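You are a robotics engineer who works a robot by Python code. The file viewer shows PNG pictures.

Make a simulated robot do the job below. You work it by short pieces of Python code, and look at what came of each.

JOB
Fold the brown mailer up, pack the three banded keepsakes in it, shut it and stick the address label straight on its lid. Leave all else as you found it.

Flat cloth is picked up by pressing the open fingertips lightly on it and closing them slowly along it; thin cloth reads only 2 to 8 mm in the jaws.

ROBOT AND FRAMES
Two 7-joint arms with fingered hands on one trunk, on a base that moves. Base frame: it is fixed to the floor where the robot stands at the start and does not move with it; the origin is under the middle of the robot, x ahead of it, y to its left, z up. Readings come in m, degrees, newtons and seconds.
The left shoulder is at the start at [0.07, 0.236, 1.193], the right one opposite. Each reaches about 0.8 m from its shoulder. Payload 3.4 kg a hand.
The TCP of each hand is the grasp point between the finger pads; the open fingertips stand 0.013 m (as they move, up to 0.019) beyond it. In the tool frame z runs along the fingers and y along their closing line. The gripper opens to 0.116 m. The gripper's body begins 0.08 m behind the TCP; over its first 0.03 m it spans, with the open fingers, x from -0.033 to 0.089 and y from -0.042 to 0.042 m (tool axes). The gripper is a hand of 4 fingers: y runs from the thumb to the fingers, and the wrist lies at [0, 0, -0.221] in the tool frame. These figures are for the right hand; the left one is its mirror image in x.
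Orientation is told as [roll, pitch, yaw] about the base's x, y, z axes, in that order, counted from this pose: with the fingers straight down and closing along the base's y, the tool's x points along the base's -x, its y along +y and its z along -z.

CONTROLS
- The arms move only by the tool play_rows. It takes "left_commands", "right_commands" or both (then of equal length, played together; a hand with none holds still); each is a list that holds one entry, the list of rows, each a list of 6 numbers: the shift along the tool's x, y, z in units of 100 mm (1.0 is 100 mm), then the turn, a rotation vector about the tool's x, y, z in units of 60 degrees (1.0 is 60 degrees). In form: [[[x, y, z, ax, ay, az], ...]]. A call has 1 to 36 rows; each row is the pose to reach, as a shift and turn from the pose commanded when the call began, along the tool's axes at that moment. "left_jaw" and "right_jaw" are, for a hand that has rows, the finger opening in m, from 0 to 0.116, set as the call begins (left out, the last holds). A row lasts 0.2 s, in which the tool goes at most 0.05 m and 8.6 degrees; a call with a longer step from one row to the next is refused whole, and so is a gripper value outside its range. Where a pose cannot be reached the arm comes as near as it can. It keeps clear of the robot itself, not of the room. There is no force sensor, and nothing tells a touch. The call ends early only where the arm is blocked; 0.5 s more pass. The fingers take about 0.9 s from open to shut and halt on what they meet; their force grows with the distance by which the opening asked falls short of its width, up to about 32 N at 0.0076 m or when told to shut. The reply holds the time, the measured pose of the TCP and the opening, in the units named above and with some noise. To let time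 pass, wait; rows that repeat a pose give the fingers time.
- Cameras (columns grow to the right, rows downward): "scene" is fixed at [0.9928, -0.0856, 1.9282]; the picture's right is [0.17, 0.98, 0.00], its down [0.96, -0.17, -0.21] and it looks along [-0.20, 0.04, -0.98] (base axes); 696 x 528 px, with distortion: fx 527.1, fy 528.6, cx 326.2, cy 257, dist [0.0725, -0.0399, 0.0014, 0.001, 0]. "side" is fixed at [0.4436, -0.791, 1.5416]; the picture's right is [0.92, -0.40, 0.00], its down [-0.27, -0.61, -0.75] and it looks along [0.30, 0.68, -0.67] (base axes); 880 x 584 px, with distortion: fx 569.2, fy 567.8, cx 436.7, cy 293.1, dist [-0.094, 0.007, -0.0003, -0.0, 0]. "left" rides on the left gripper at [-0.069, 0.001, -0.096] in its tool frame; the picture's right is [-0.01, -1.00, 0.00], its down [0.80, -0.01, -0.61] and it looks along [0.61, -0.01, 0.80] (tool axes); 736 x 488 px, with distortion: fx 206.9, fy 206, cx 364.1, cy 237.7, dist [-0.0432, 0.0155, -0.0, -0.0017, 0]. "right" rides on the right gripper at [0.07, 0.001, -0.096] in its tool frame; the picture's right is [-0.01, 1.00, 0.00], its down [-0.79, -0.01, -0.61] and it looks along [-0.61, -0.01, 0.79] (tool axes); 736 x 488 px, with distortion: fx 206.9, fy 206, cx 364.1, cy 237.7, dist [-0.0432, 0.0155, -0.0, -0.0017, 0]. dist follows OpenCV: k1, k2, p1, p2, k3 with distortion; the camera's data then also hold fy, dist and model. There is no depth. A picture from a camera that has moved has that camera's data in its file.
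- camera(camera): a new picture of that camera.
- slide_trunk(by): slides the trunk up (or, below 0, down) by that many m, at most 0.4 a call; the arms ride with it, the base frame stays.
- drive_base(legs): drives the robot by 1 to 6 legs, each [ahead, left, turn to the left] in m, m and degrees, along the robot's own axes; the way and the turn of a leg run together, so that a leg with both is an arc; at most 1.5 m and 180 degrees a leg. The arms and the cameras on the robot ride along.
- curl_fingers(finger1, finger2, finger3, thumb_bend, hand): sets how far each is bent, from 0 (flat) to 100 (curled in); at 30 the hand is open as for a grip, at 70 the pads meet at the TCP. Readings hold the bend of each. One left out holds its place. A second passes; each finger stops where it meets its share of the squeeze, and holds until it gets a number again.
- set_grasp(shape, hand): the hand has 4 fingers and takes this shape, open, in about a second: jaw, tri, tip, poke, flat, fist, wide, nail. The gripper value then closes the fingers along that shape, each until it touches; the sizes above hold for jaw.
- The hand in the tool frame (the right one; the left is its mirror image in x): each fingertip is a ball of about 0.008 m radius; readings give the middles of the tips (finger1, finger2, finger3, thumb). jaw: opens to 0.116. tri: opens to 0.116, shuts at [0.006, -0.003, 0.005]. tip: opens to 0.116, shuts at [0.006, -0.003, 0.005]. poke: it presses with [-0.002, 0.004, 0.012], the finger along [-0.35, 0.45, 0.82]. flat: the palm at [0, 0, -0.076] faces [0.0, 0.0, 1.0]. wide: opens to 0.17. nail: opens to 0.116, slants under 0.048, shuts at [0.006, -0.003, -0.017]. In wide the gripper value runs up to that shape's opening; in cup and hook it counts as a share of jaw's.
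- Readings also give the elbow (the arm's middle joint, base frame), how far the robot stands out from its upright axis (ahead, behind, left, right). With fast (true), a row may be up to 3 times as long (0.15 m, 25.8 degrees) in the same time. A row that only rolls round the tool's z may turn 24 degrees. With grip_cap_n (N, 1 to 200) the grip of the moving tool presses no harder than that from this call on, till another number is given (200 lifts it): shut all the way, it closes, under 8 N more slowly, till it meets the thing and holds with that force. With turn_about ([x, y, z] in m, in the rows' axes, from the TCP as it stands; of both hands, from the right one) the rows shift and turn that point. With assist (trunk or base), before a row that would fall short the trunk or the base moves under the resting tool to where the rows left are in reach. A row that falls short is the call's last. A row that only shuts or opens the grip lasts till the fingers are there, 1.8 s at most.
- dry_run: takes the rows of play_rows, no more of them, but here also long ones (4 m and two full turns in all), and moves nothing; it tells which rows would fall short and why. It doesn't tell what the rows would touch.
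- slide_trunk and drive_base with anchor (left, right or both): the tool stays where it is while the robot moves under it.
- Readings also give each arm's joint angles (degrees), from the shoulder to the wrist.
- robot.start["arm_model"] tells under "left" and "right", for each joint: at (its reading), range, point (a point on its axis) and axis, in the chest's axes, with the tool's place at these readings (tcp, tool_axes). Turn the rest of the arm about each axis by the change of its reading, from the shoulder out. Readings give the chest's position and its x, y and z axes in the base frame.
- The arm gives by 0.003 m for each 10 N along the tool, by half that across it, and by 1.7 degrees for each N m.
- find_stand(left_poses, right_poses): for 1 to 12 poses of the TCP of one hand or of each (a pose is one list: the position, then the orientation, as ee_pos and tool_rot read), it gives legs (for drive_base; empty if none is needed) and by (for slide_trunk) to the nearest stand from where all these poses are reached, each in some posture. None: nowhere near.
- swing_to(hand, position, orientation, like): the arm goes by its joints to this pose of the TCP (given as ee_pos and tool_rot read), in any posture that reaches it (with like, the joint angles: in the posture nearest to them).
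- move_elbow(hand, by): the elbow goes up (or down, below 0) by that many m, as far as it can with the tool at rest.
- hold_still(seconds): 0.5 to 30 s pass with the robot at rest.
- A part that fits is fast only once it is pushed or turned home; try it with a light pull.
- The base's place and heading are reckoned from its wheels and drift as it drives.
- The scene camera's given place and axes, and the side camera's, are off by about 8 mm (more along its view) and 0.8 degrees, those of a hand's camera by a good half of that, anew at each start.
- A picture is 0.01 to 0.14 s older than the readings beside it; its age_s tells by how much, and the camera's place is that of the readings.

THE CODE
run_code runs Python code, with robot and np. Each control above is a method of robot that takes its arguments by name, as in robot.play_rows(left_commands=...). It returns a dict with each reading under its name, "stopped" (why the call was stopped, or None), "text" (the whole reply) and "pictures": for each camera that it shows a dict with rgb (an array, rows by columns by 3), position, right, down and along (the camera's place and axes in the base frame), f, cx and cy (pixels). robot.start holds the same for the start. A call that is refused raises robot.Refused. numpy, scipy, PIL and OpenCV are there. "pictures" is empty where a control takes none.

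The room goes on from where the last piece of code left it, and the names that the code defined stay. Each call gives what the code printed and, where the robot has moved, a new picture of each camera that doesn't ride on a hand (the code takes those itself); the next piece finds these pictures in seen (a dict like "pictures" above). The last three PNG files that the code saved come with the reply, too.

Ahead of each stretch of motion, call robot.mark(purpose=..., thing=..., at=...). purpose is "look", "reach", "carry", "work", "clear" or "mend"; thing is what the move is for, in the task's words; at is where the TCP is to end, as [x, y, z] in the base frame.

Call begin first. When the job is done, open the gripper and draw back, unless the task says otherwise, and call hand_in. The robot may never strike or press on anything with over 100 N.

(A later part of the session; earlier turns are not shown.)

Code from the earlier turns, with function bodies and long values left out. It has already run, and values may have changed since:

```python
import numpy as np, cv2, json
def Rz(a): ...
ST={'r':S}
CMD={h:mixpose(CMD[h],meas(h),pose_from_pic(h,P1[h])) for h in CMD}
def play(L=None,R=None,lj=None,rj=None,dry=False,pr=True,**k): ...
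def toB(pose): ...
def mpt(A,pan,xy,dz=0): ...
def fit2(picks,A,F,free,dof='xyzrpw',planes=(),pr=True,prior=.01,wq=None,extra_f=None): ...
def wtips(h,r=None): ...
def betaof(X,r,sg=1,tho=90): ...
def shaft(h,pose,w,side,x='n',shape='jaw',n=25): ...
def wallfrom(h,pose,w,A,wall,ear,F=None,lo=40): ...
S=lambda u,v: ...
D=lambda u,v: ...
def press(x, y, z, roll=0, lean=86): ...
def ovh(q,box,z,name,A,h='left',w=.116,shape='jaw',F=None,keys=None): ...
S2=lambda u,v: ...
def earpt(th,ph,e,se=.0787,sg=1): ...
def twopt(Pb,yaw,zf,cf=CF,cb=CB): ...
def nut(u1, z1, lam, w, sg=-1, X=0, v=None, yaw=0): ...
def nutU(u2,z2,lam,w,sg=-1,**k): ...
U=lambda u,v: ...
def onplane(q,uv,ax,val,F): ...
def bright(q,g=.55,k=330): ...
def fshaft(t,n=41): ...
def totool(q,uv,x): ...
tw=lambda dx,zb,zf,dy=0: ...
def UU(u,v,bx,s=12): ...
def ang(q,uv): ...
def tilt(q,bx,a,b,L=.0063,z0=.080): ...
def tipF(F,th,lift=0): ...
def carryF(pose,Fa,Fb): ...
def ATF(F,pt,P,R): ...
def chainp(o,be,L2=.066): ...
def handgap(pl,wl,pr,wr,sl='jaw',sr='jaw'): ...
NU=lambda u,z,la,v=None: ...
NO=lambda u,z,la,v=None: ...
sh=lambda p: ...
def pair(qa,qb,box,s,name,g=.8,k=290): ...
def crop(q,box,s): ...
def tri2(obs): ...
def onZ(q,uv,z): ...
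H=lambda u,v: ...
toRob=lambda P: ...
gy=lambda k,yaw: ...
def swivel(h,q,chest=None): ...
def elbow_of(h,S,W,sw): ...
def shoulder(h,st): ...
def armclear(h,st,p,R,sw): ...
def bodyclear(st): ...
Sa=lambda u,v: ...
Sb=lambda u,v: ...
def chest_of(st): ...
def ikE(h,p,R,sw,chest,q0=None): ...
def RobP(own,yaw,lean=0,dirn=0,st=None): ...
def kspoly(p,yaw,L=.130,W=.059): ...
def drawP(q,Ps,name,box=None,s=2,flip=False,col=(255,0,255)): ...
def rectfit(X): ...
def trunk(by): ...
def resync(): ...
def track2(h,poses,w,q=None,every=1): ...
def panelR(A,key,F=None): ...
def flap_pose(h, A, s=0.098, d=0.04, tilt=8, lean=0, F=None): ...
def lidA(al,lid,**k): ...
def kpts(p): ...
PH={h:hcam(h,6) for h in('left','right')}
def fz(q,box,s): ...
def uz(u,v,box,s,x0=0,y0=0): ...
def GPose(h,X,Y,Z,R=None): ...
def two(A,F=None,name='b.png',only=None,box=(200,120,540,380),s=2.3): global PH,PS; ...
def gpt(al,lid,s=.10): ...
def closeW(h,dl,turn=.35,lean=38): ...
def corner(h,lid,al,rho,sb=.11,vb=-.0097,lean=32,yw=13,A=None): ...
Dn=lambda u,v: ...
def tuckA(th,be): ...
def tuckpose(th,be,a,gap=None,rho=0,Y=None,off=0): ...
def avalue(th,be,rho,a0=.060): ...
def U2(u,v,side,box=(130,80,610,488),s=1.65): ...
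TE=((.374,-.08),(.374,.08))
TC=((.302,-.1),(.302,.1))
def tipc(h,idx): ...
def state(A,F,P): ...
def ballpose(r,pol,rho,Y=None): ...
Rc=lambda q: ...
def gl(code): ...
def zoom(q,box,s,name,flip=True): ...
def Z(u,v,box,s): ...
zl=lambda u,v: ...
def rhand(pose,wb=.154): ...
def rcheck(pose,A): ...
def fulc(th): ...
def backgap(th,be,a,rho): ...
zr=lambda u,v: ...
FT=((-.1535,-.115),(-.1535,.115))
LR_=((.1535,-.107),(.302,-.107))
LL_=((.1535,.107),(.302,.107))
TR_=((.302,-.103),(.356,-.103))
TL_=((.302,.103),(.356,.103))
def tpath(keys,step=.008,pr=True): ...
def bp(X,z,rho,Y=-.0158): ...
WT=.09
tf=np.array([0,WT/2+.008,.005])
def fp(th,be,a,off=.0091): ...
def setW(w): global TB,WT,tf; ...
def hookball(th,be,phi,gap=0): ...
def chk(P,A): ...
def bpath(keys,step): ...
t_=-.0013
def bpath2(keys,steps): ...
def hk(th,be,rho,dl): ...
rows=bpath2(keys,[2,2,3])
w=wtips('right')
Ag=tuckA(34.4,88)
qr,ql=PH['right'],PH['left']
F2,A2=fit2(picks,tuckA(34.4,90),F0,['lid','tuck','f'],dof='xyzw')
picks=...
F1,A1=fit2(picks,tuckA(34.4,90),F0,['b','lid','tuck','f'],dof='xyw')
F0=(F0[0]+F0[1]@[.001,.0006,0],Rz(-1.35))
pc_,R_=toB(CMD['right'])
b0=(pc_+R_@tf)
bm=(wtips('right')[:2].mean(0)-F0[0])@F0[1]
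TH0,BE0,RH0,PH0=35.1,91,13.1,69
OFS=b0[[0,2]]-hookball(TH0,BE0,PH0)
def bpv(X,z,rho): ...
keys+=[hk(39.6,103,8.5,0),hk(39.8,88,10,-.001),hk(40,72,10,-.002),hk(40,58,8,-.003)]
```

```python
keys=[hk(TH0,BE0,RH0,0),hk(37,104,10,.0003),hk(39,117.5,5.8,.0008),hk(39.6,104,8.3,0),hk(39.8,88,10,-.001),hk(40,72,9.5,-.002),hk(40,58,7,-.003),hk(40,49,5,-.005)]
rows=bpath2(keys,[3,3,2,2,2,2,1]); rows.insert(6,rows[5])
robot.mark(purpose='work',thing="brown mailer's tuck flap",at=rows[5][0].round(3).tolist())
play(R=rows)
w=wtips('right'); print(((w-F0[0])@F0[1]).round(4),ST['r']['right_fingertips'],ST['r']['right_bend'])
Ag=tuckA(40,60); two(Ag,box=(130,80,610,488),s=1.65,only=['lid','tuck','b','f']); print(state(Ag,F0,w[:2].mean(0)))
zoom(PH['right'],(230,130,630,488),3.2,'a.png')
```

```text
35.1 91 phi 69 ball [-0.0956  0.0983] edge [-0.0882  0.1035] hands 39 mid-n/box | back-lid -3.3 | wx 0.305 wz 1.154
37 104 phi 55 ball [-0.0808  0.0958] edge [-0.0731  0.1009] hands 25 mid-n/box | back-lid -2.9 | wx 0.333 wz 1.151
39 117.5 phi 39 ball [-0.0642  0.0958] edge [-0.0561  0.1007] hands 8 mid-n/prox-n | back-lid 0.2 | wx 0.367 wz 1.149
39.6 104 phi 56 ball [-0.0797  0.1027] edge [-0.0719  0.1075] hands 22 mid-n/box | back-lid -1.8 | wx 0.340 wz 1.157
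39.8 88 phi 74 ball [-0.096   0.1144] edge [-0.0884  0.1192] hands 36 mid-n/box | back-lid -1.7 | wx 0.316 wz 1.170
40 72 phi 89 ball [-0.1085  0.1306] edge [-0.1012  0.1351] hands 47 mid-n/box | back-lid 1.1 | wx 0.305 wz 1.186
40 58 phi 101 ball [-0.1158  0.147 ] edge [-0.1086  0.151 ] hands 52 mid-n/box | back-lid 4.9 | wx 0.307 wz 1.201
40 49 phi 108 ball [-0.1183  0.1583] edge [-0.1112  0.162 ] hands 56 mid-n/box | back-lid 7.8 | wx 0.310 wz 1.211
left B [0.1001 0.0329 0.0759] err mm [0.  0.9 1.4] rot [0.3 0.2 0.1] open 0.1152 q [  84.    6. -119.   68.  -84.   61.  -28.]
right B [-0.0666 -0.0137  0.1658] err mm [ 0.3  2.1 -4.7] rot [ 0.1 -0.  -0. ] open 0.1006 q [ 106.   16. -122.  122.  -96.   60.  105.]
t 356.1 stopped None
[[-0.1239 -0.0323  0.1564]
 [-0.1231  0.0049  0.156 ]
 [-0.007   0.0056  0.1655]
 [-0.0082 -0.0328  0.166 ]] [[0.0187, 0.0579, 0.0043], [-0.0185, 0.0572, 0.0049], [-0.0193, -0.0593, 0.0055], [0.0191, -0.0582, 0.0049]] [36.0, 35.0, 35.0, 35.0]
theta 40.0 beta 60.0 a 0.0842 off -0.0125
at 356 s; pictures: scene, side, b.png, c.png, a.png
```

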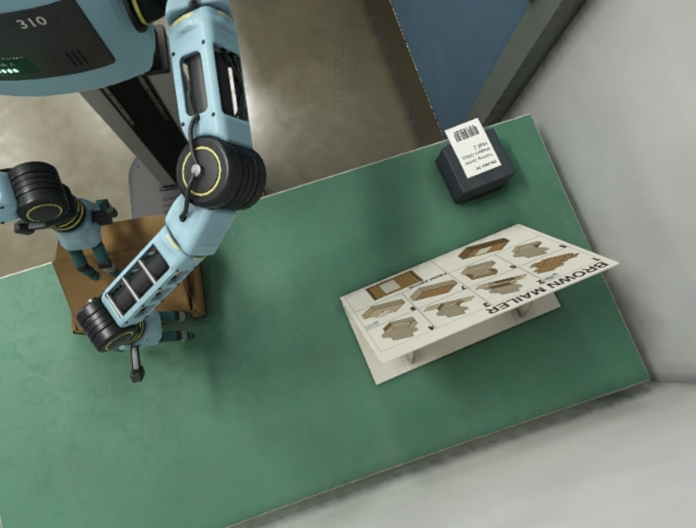

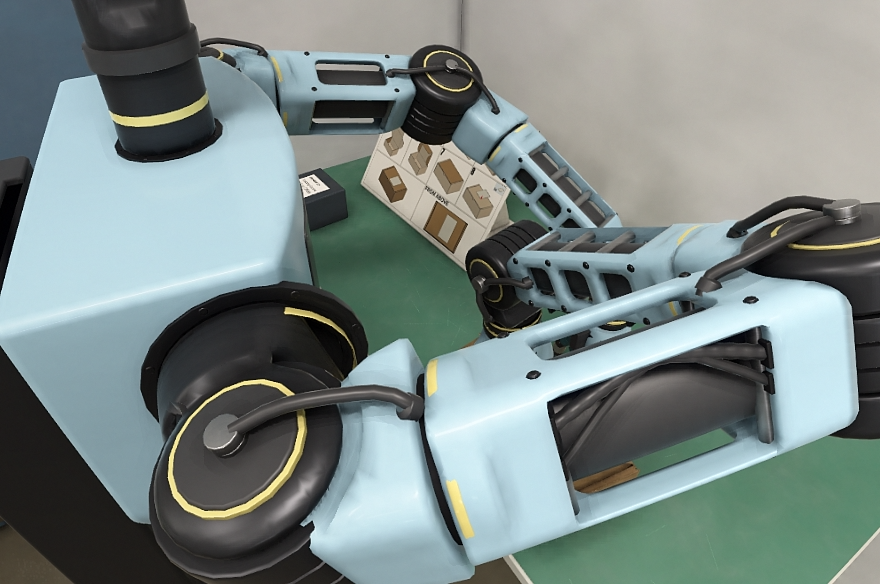

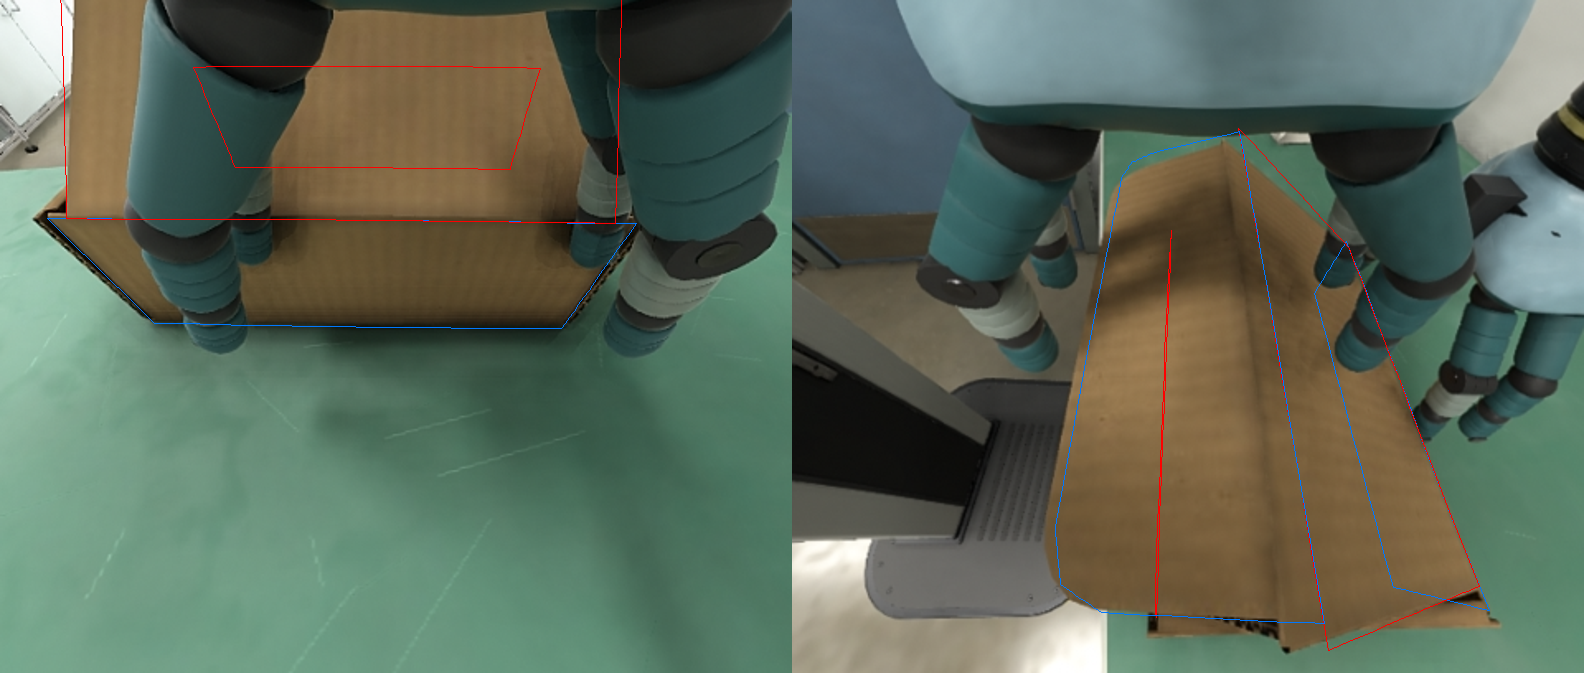

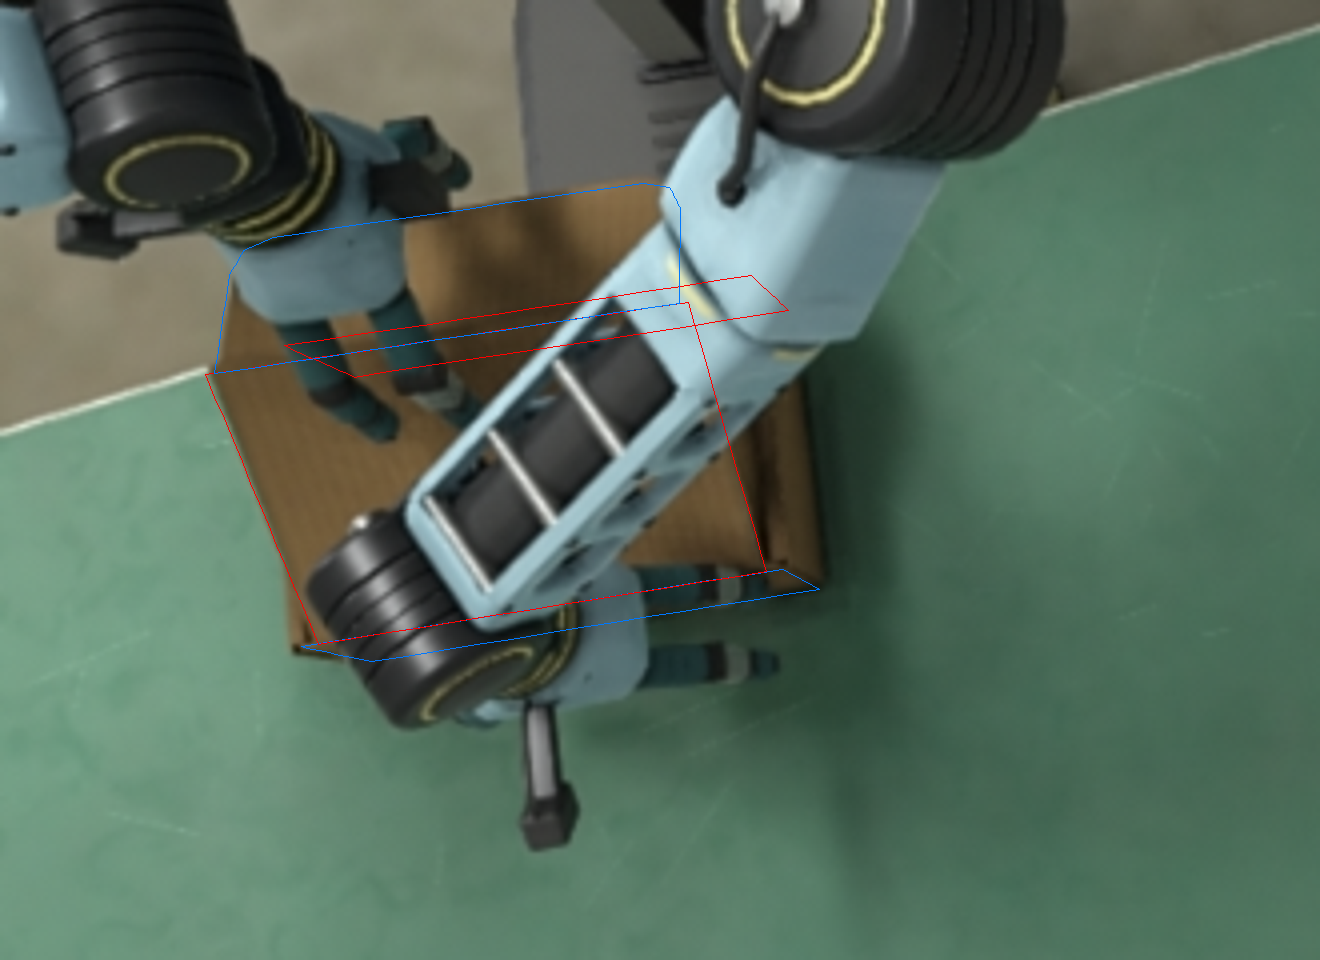

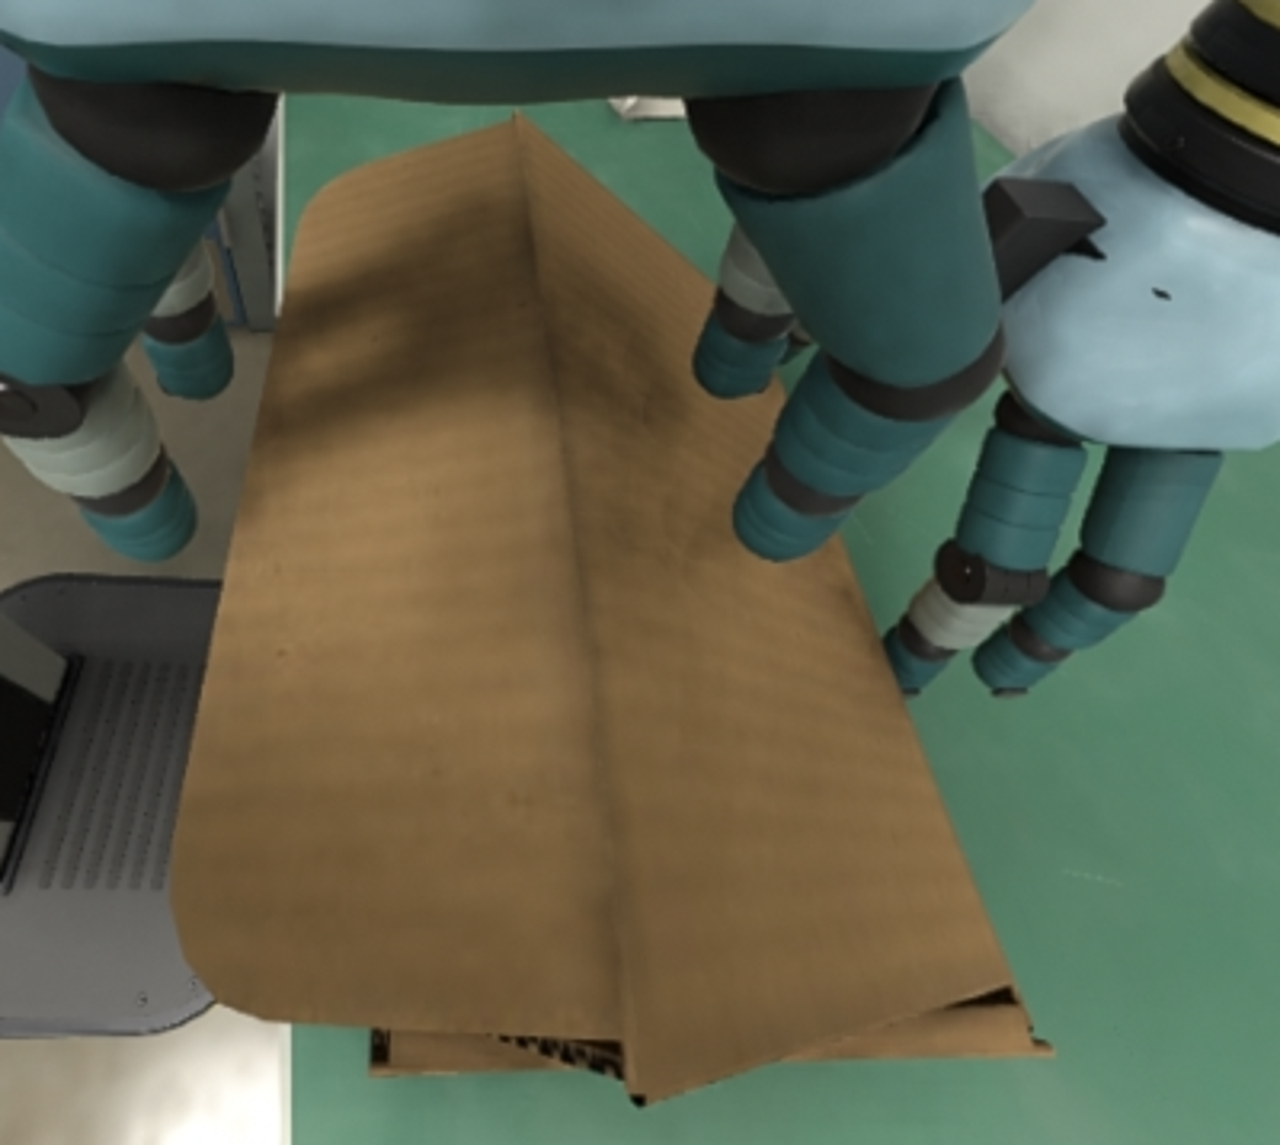

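```python
qr,ql=PH['right'],PH['left']
picks=[(qr,zr(1011,984),'lid',(.1535,-.107),t_),(qr,zr(646,1107),'lid',(.302,-.107),t_),(qr,zr(518,109),'lid',(.302,.107),t_),(qr,zr(700,274),'lid',LL_,t_),
 (qr,zr(216,610),'tuck',TE,t_),(qr,zr(183,795),'tuck',TE,t_),(qr,zr(254,425),'tuck',TE,t_),(qr,zr(288,260),'tuck',TE,t_),(qr,zr(592,690),'tuck',TC,t_),(qr,zr(525,200),'tuck',TC,t_),
 (qr,zr(300,1022),'tuck',TR_,t_),(qr,zr(600,1039),'tuck',TR_,t_),(qr,zr(400,155),'tuck',TL_,t_),(qr,zr(490,128),'tuck',TL_,t_),(qr,zr(380,1045),'f',FT,0)]
F2,A2=fit2(picks,tuckA(37,57),F0,['lid','tuck','f'],dof='xyzw'); print(state(A2,F2,wtips('right')[:2].mean(0)), ((F2[0]-F0[0])@F0[1]).round(4))
picks+=[(ql,U2(151,322,'left'),'b',(.0757,-.115),t_),(ql,U2(564,329,'left'),'b',(.0757,.115),t_),(ql,U2(67,212,'left'),'lid',(.1535,-.107),t_),(ql,U2(73,10,'left'),'lid',LR_,t_)]
F1,A1=fit2(picks,tuckA(37,57),F0,['b','lid','tuck','f'],dof='xyw'); print(state(A1,F1,wtips('right')[:2].mean(0)), ((F1[0]-F0[0])@F0[1]).round(4))
for F_,A_ in((F1,A1),(F2,A2)): print({n:((F_[0]+F_[1]@mpt(A_,k,(x,-.015))-F0[0])@F0[1])[[0,2]].round(4) for n,k,x in(('edge','tuck',.374),('crease','lid',.302),('hinge','lid',.1535),('front','f',-.1535))})
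zoom(qr,(320,425,450,488),9,'a.png')
```

```text
pose [ 0.7598 -0.4441  0.8211] [ 0.    0.   -1.09] {'lid': 51.9, 'tuck': 59.9, 'f': 90.2} res [0.4 0.7 0.9 0.3 0.4 0.4 0.3 0.4 1.7 0.4 2.4 2.6 0.7 0.7 0. ] []
theta 36.6 beta 59.9 a 0.0732 off -0.0222 [-0.0019 -0.0014 -0.0014]
pose [ 0.761  -0.4438  0.8225] [ 0.    0.   -1.14] {'b': 93.0, 'lid': 50.2, 'tuck': 61.5, 'f': 89.4} res [0.6 0.8 1.  0.9 0.5 0.4 0.4 0.6 2.  0.3 1.9 2.4 1.5 2.1 0.  1.7 2.8 1.6 0.6] []
theta 36.7 beta 61.5 a 0.0728 off -0.0222 [-0.0008 -0.0011  0.    ]
{'edge': array([-0.1135,  0.1364]), 'crease': array([-0.0481,  0.1665]), 'hinge': array([0.0709, 0.0777]), 'front': array([-0.0772,  0.0778])}
{'edge': array([-0.1136,  0.1363]), 'crease': array([-0.0475,  0.1648]), 'hinge': array([0.0718, 0.0764]), 'front': array([-0.0773,  0.0764])}
at 356 s; pictures: a.png
```

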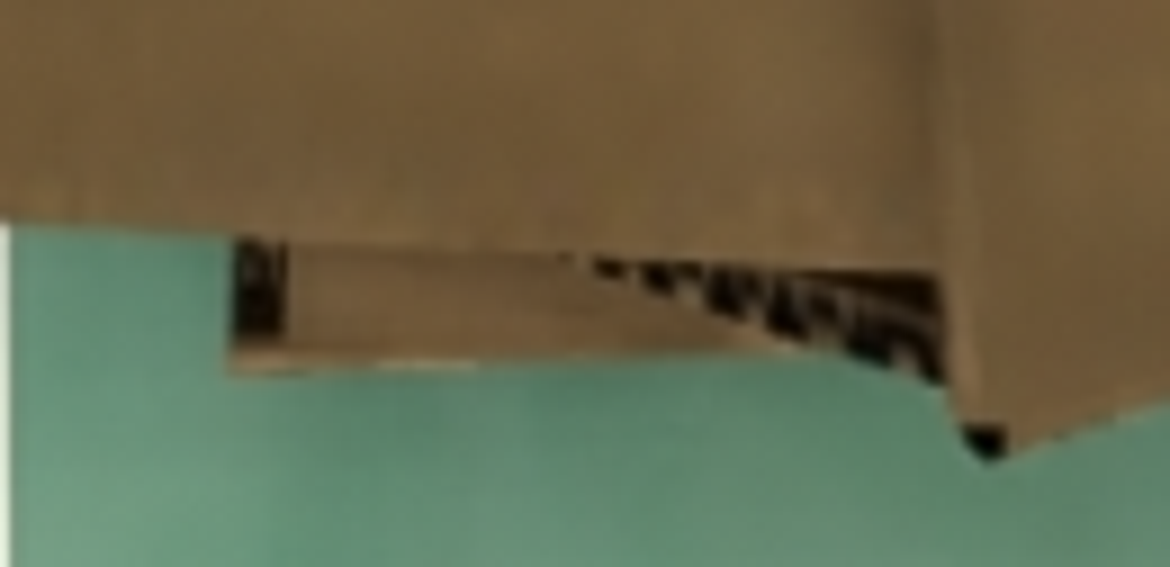

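```python
F0=(F0[0]+F0[1]@[-.0012,-.0011,0],Rz(-1.15)); Acur={**A1,'b':92.3,'f':90}; setW(.08); TRK=np.array([-.0003,-.0028])
def fk_(th,be,a,rho,dl,off=.0088):
    b=fp(th,be,a,off); A=tuckA(th,be); print(th,be,a,'ball',b.round(4),'edge',mpt(A,'tuck',(.374,0))[[0,2]].round(4),chk(bp(b[0]+dl,b[1],rho),A)); b=b+[dl,0]-TRK; return (b[0],b[1],rho)
pc_,R_=toB(CMD['right']); b0=(pc_+R_@tf); print(b0.round(4))
keys=[(b0[0],b0[2],5),fk_(36.7,60.5,.056,6,0,.013),fk_(36.7,61,.0535,6.5,0),fk_(36.7,75,.0505,8,.0018),fk_(36.7,90,.048,9,.0035)]
rows=bpath2(keys,[2,1,3,3])
robot.mark(purpose='work',thing="brown mailer's tuck flap",at=rows[-1][0].round(3).tolist())
play(R=rows,rj=WT)
w=wtips('right'); print(((w-F0[0])@F0[1]).round(4),ST['r']['right_fingertips'],ST['r']['right_bend'])
Ag=tuckA(36.7,90); two(Ag,box=(130,80,610,488),s=1.65,only=['lid','tuck','b','f']); print(state(Ag,F0,w[:2].mean(0)))
zoom(PH['right'],(230,130,630,488),3.2,'a.png')
```

```text
[-0.1132 -0.0143  0.1613]
36.7 60.5 0.056 ball [-0.103   0.1558] edge [-0.1124  0.1374] hands 54 mid-n/box | back-lid 13.5 | wx 0.315 wz 1.208
36.7 61 0.0535 ball [-0.0989  0.1525] edge [-0.1121  0.1369] hands 51 mid-n/box | back-lid 13.9 | wx 0.318 wz 1.205
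36.7 75 0.0505 ball [-0.0916  0.1421] edge [-0.103   0.1219] hands 42 mid-n/box | back-lid 12.8 | wx 0.321 wz 1.195
36.7 90 0.048 ball [-0.0822  0.1333] edge [-0.0895  0.1088] hands 33 mid-n/box | back-lid 13.5 | wx 0.328 wz 1.186
left B [0.1013 0.0335 0.076 ] err mm [-0.1  0.8  1.5] rot [0.2 0.2 0.1] open 0.1154 q [  84.    6. -119.   68.  -84.   61.  -28.]
right B [-0.0327 -0.0141  0.1452] err mm [-0.9  1.7 -3.3] rot [-0.1  0.2 -0.3] open 0.0816 q [ 105.   14. -125.  117. -101.   58.  104.]
t 358.5 stopped None
[[-0.0809 -0.033   0.1331]
 [-0.0814  0.0048  0.1338]
 [ 0.0156  0.005   0.1469]
 [ 0.0158 -0.0332  0.1477]] [[0.0191, 0.0494, 0.0046], [-0.0187, 0.05, 0.0038], [-0.0193, -0.0479, 0.0057], [0.0189, -0.0484, 0.005]] [41.0, 41.0, 43.0, 42.0]
theta 36.7 beta 90.0 a 0.0472 off -0.0081
at 359 s; pictures: scene, side, b.png, c.png, a.png
```

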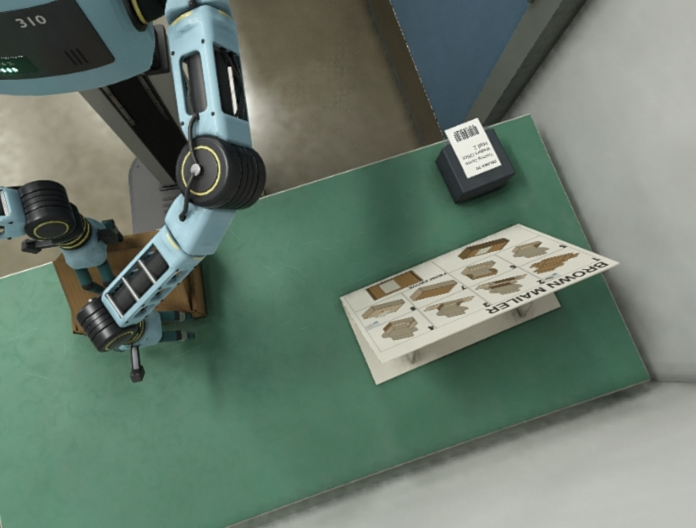

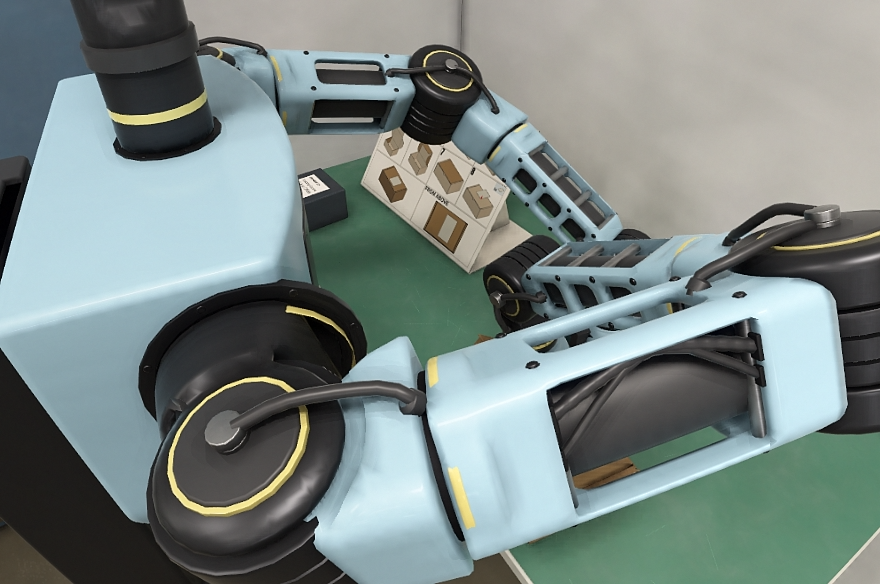

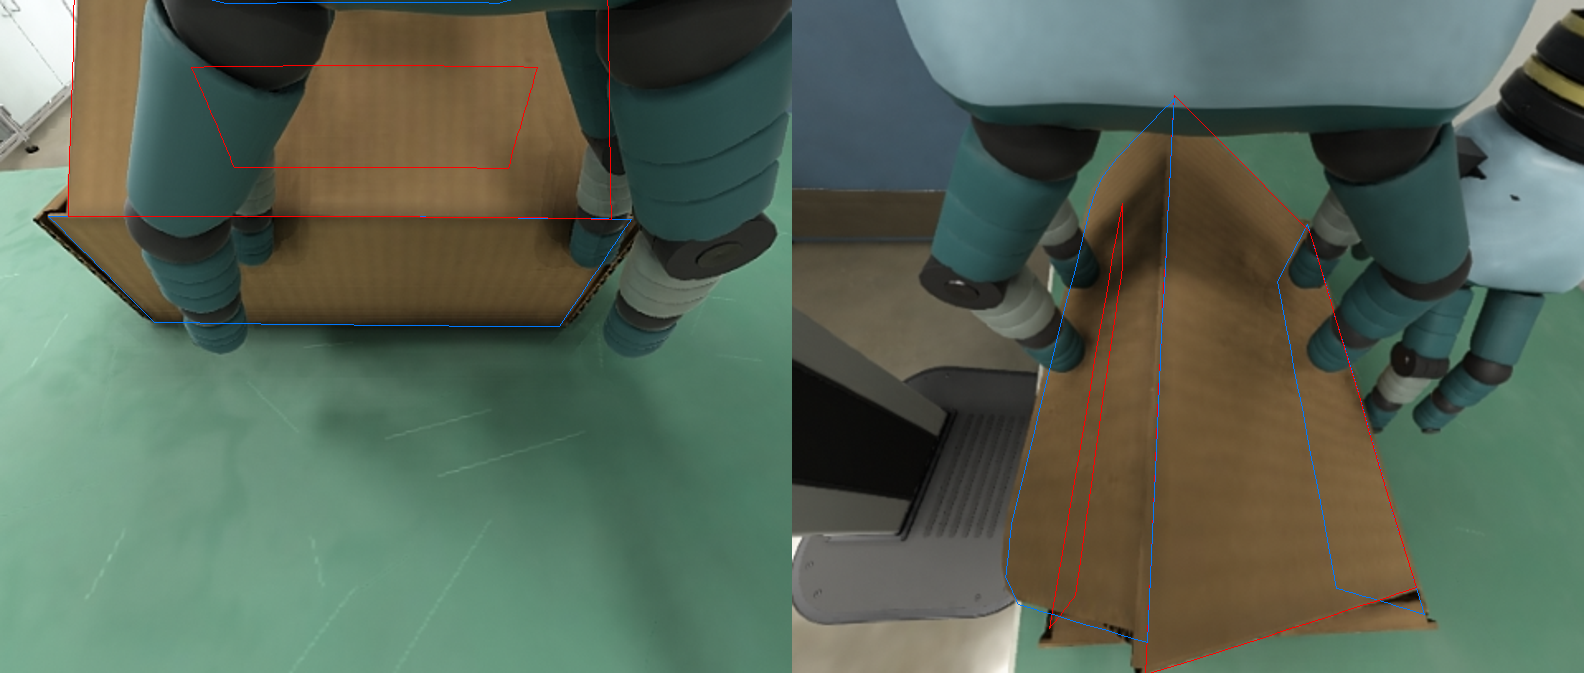

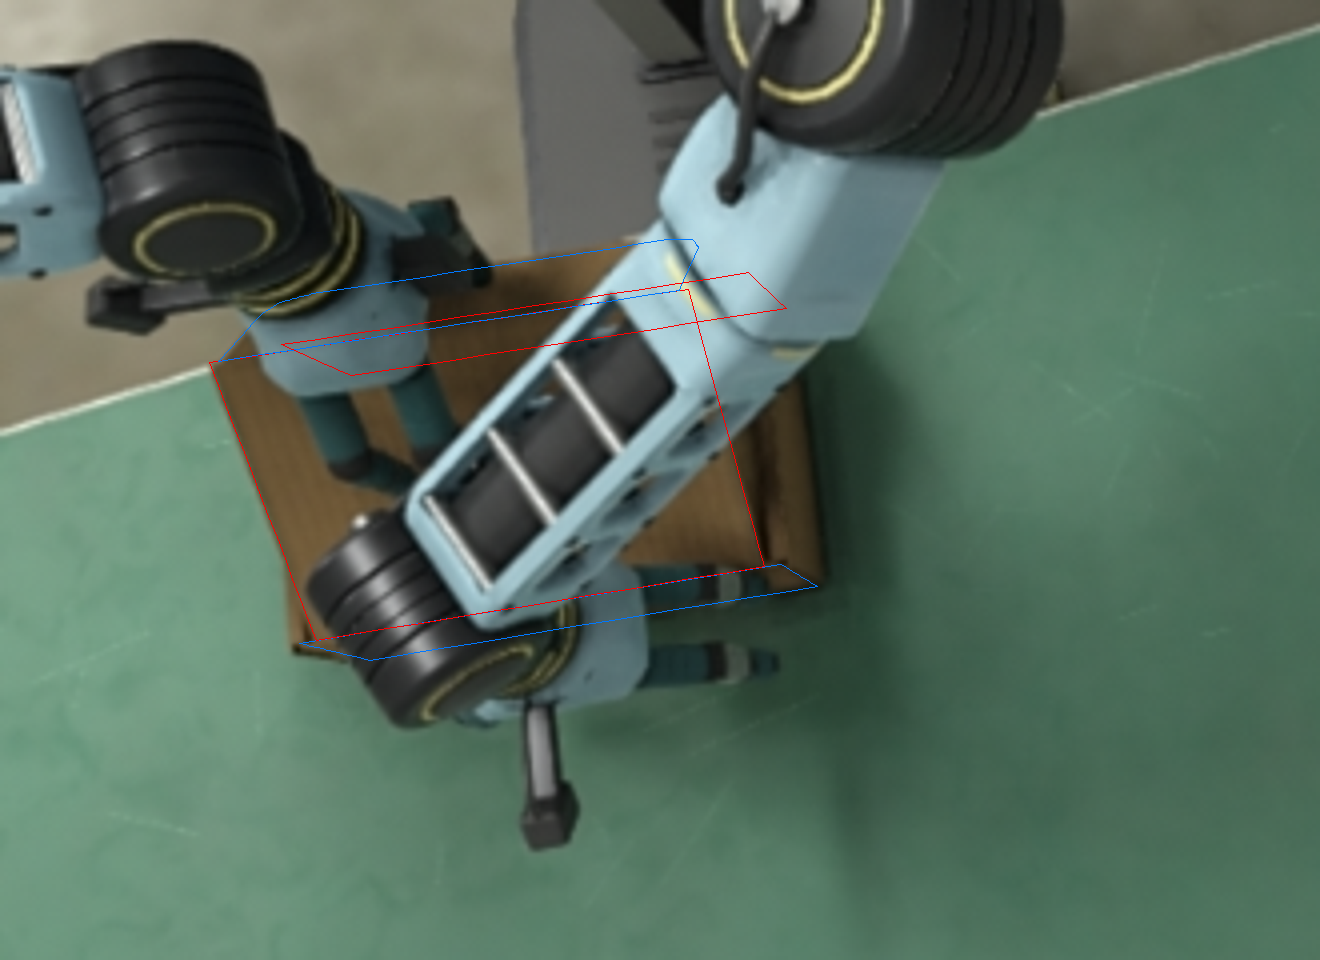

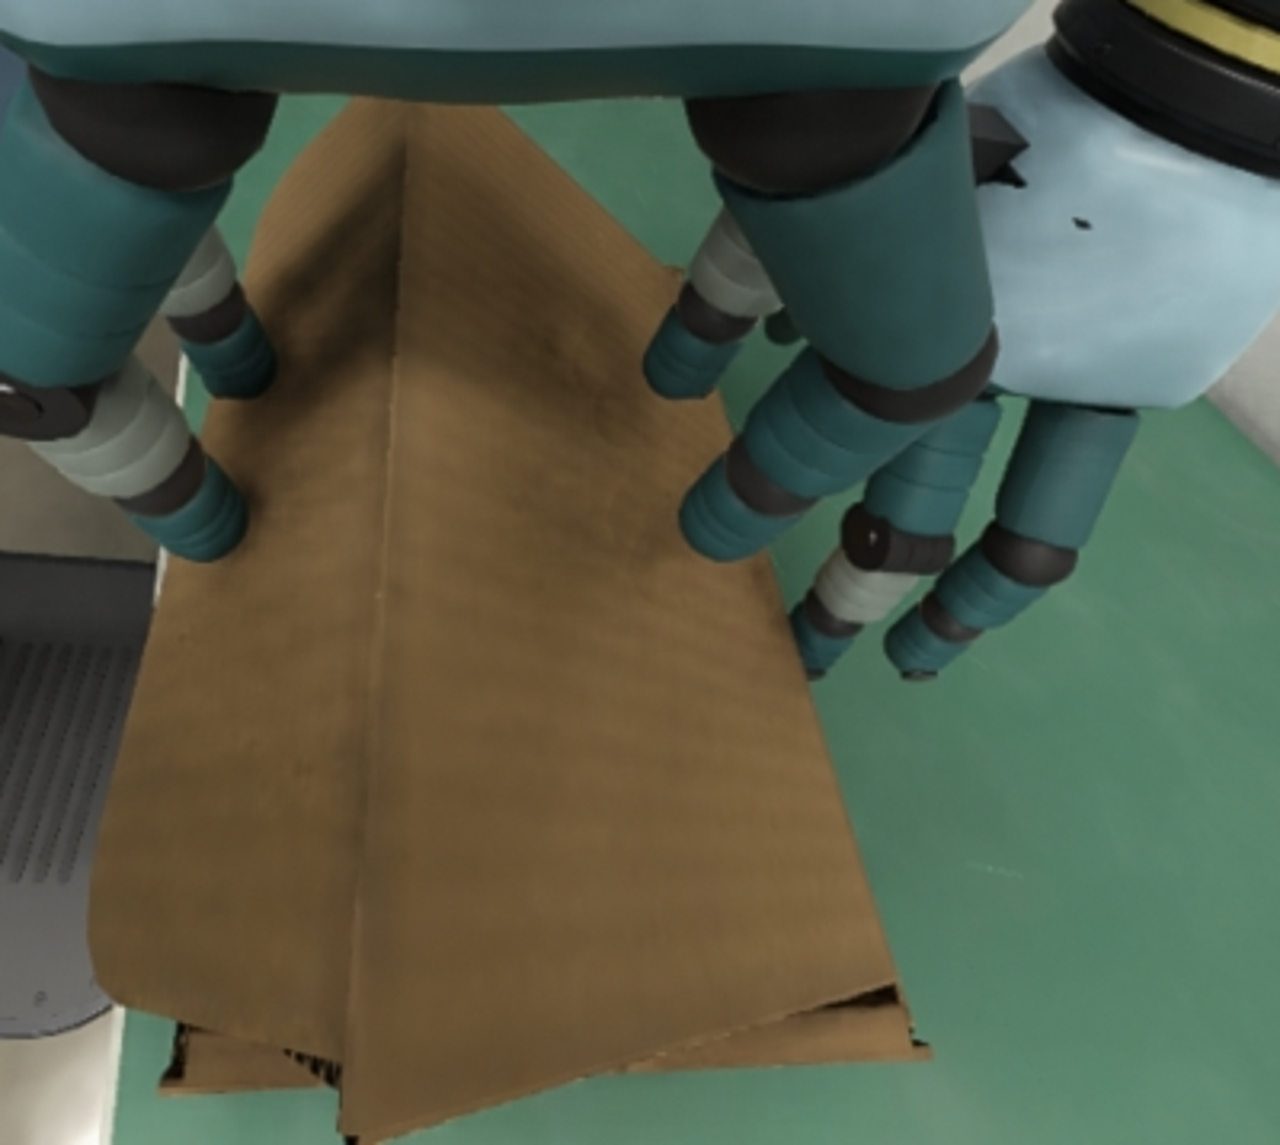

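```python
qr,ql=PH['right'],PH['left']
picks=[(qr,zr(893,982),'lid',(.1535,-.107),t_),(qr,zr(400,1133),'lid',LR_,t_),(qr,zr(520,125),'lid',LL_,t_),(qr,zr(650,250),'lid',LL_,t_),
 (qr,zr(150,625),'tuck',TE,t_),(qr,zr(108,815),'tuck',TE,t_),(qr,zr(204,425),'tuck',TE,t_),(qr,zr(252,255),'tuck',TE,t_),(qr,zr(378,690),'tuck',TC,t_),(qr,zr(404,200),'tuck',TC,t_),(qr,zr(352,1050),'tuck',TC,t_),
 (qr,zr(160,1015),'tuck',TR_,t_),(qr,zr(320,1054),'tuck',TR_,t_),(qr,zr(335,121),'tuck',TL_,t_),(qr,zr(180,1045),'f',FT,0)]
F2,A2=fit2(picks,tuckA(36,88),F0,['lid','tuck','f'],dof='xyzw'); print(state(A2,F2,wtips('right')[:2].mean(0)), ((F2[0]-F0[0])@F0[1]).round(4))
picks+=[(ql,U2(151,322,'left'),'b',(.0757,-.115),t_),(ql,U2(564,329,'left'),'b',(.0757,.115),t_),(ql,U2(67,212,'left'),'lid',(.1535,-.107),t_),(ql,U2(75,10,'left'),'lid',LR_,t_)]
F1,A1=fit2(picks,tuckA(36,88),F0,['b','lid','tuck','f'],dof='xyw'); print(state(A1,F1,wtips('right')[:2].mean(0)), ((F1[0]-F0[0])@F0[1]).round(4))
for F_,A_ in((F1,A1),(F2,A2)): print({n:((F_[0]+F_[1]@mpt(A_,k,(x,-.015))-F0[0])@F0[1])[[0,2]].round(4) for n,k,x in(('edge','tuck',.374),('crease','lid',.302),('hinge','lid',.1535),('front','f',-.1535))})
```

```text
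pose [ 0.7617 -0.4436  0.8209] [ 0.    0.   -1.49] {'lid': 51.6, 'tuck': 88.3, 'f': 89.2} res [0.6 1.1 0.2 0.6 0.7 1.  0.4 0.  0.7 1.1 0.3 0.5 1.3 0.  0. ] []
theta 36.1 beta 88.3 a 0.0451 off -0.0090 [ 0.0011  0.0003 -0.0016]
pose [ 0.7606 -0.4431  0.8225] [ 0.    0.   -1.49] {'b': 92.4, 'lid': 50.8, 'tuck': 90.0, 'f': 90.2} res [1.1 0.7 1.9 0.2 0.8 0.9 0.5 0.1 1.1 0.8 0.  0.4 1.4 1.4 0.  1.9 2.3 1.2 0.5] []
theta 36.7 beta 90.0 a 0.0472 off -0.0078 [0.     0.0007 0.    ]
{'edge': array([-0.0898,  0.1089]), 'crease': array([-0.0467,  0.1665]), 'hinge': array([0.0723, 0.0777]), 'front': array([-0.0755,  0.0778])}
{'edge': array([-0.0905,  0.1066]), 'crease': array([-0.0464,  0.1636]), 'hinge': array([0.0736, 0.0761]), 'front': array([-0.0757,  0.0762])}
at 359 s; pictures: none, as the robot has not moved
```

```python
F0=(F0[0]+F0[1]@[.0003,.0005,0],Rz(-1.35))
pc_,R_=toB(CMD['right']); b0=(pc_+R_@tf); TRK=np.array([0,0.]); k0=fk_(36.4,89.2,.046,9,0,.0084); TRK=np.array(k0[:2])-b0[[0,2]]; print(TRK)
keys=[(b0[0],b0[2],9),fk_(35.8,101,.0445,9.5,.001,.0084),fk_(34,112.5,.043,10,.002,.0084),fk_(29.5,113,.0425,10.5,.002,.0084),fk_(24.5,109,.0424,11,.002,.0084),fk_(20.7,105,.0424,11.7,.0015,.0084)]
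rows=bpath2(keys,[2,2,2,2,2])
robot.mark(purpose='work',thing="brown mailer's tuck flap",at=rows[-1][0].round(3).tolist())
play(R=rows)
w=wtips('right'); print(((w-F0[0])@F0[1]).round(4),ST['r']['right_fingertips'],ST['r']['right_bend'])
Ag=tuckA(20.7,105); two(Ag,box=(130,80,610,488),s=1.65,only=['lid','tuck','b','f']); print(state(Ag,F0,w[:2].mean(0)))
zoom(PH['right'],(230,130,630,488),3.2,'a.png')
```

```text
36.4 89.2 0.046 ball [-0.0815  0.1343] edge [-0.0905  0.1085] hands 35 mid-n/box | back-lid 13.2 | wx 0.325 wz 1.188
[-0.0028 -0.0018]
35.8 101 0.0445 ball [-0.0742  0.1277] edge [-0.0781  0.0992] hands 28 mid-n/box | back-lid 14.2 | wx 0.331 wz 1.181
34 112.5 0.043 ball [-0.0673  0.1203] edge [-0.0649  0.0902] hands 21 mid-n/box | back-lid 15.6 | wx 0.337 wz 1.174
29.5 113 0.0425 ball [-0.0698  0.1096] edge [-0.0648  0.0793] hands 23 mid-n/box | back-lid 11.0 | wx 0.333 wz 1.163
24.5 109 0.0424 ball [-0.075   0.0979] edge [-0.0695  0.0677] hands 29 mid-n/box | back-lid 4.5 | wx 0.326 wz 1.151
20.7 105 0.0424 ball [-0.0789  0.0889] edge [-0.0735  0.0586] hands 35 mid-n/box | back-lid -0.5 | wx 0.318 wz 1.142
left B [0.1009 0.0333 0.0755] err mm [-0.1  0.8  1. ] rot [0.2 0.2 0.1] open 0.1154 q [  84.    6. -119.   68.  -84.   61.  -28.]
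right B [-0.0306 -0.0148  0.1032] err mm [-2.   1.  -2.1] rot [0.  0.4 0. ] open 0.0815 q [  99.   11. -129.  114. -111.   56.  110.]
t 361.6 stopped None
[[-0.0766 -0.0337  0.0889]
 [-0.0766  0.0042  0.0891]
 [ 0.0174  0.0046  0.107 ]
 [ 0.0178 -0.0336  0.1078]] [[0.0189, 0.0479, 0.005], [-0.019, 0.0478, 0.0048], [-0.0193, -0.0479, 0.0057], [0.0189, -0.0484, 0.005]] [43.0, 42.0, 43.0, 42.0]
theta 20.7 beta 105.0 a 0.0420 off -0.0061
at 362 s; pictures: scene, side, b.png, c.png, a.png
```

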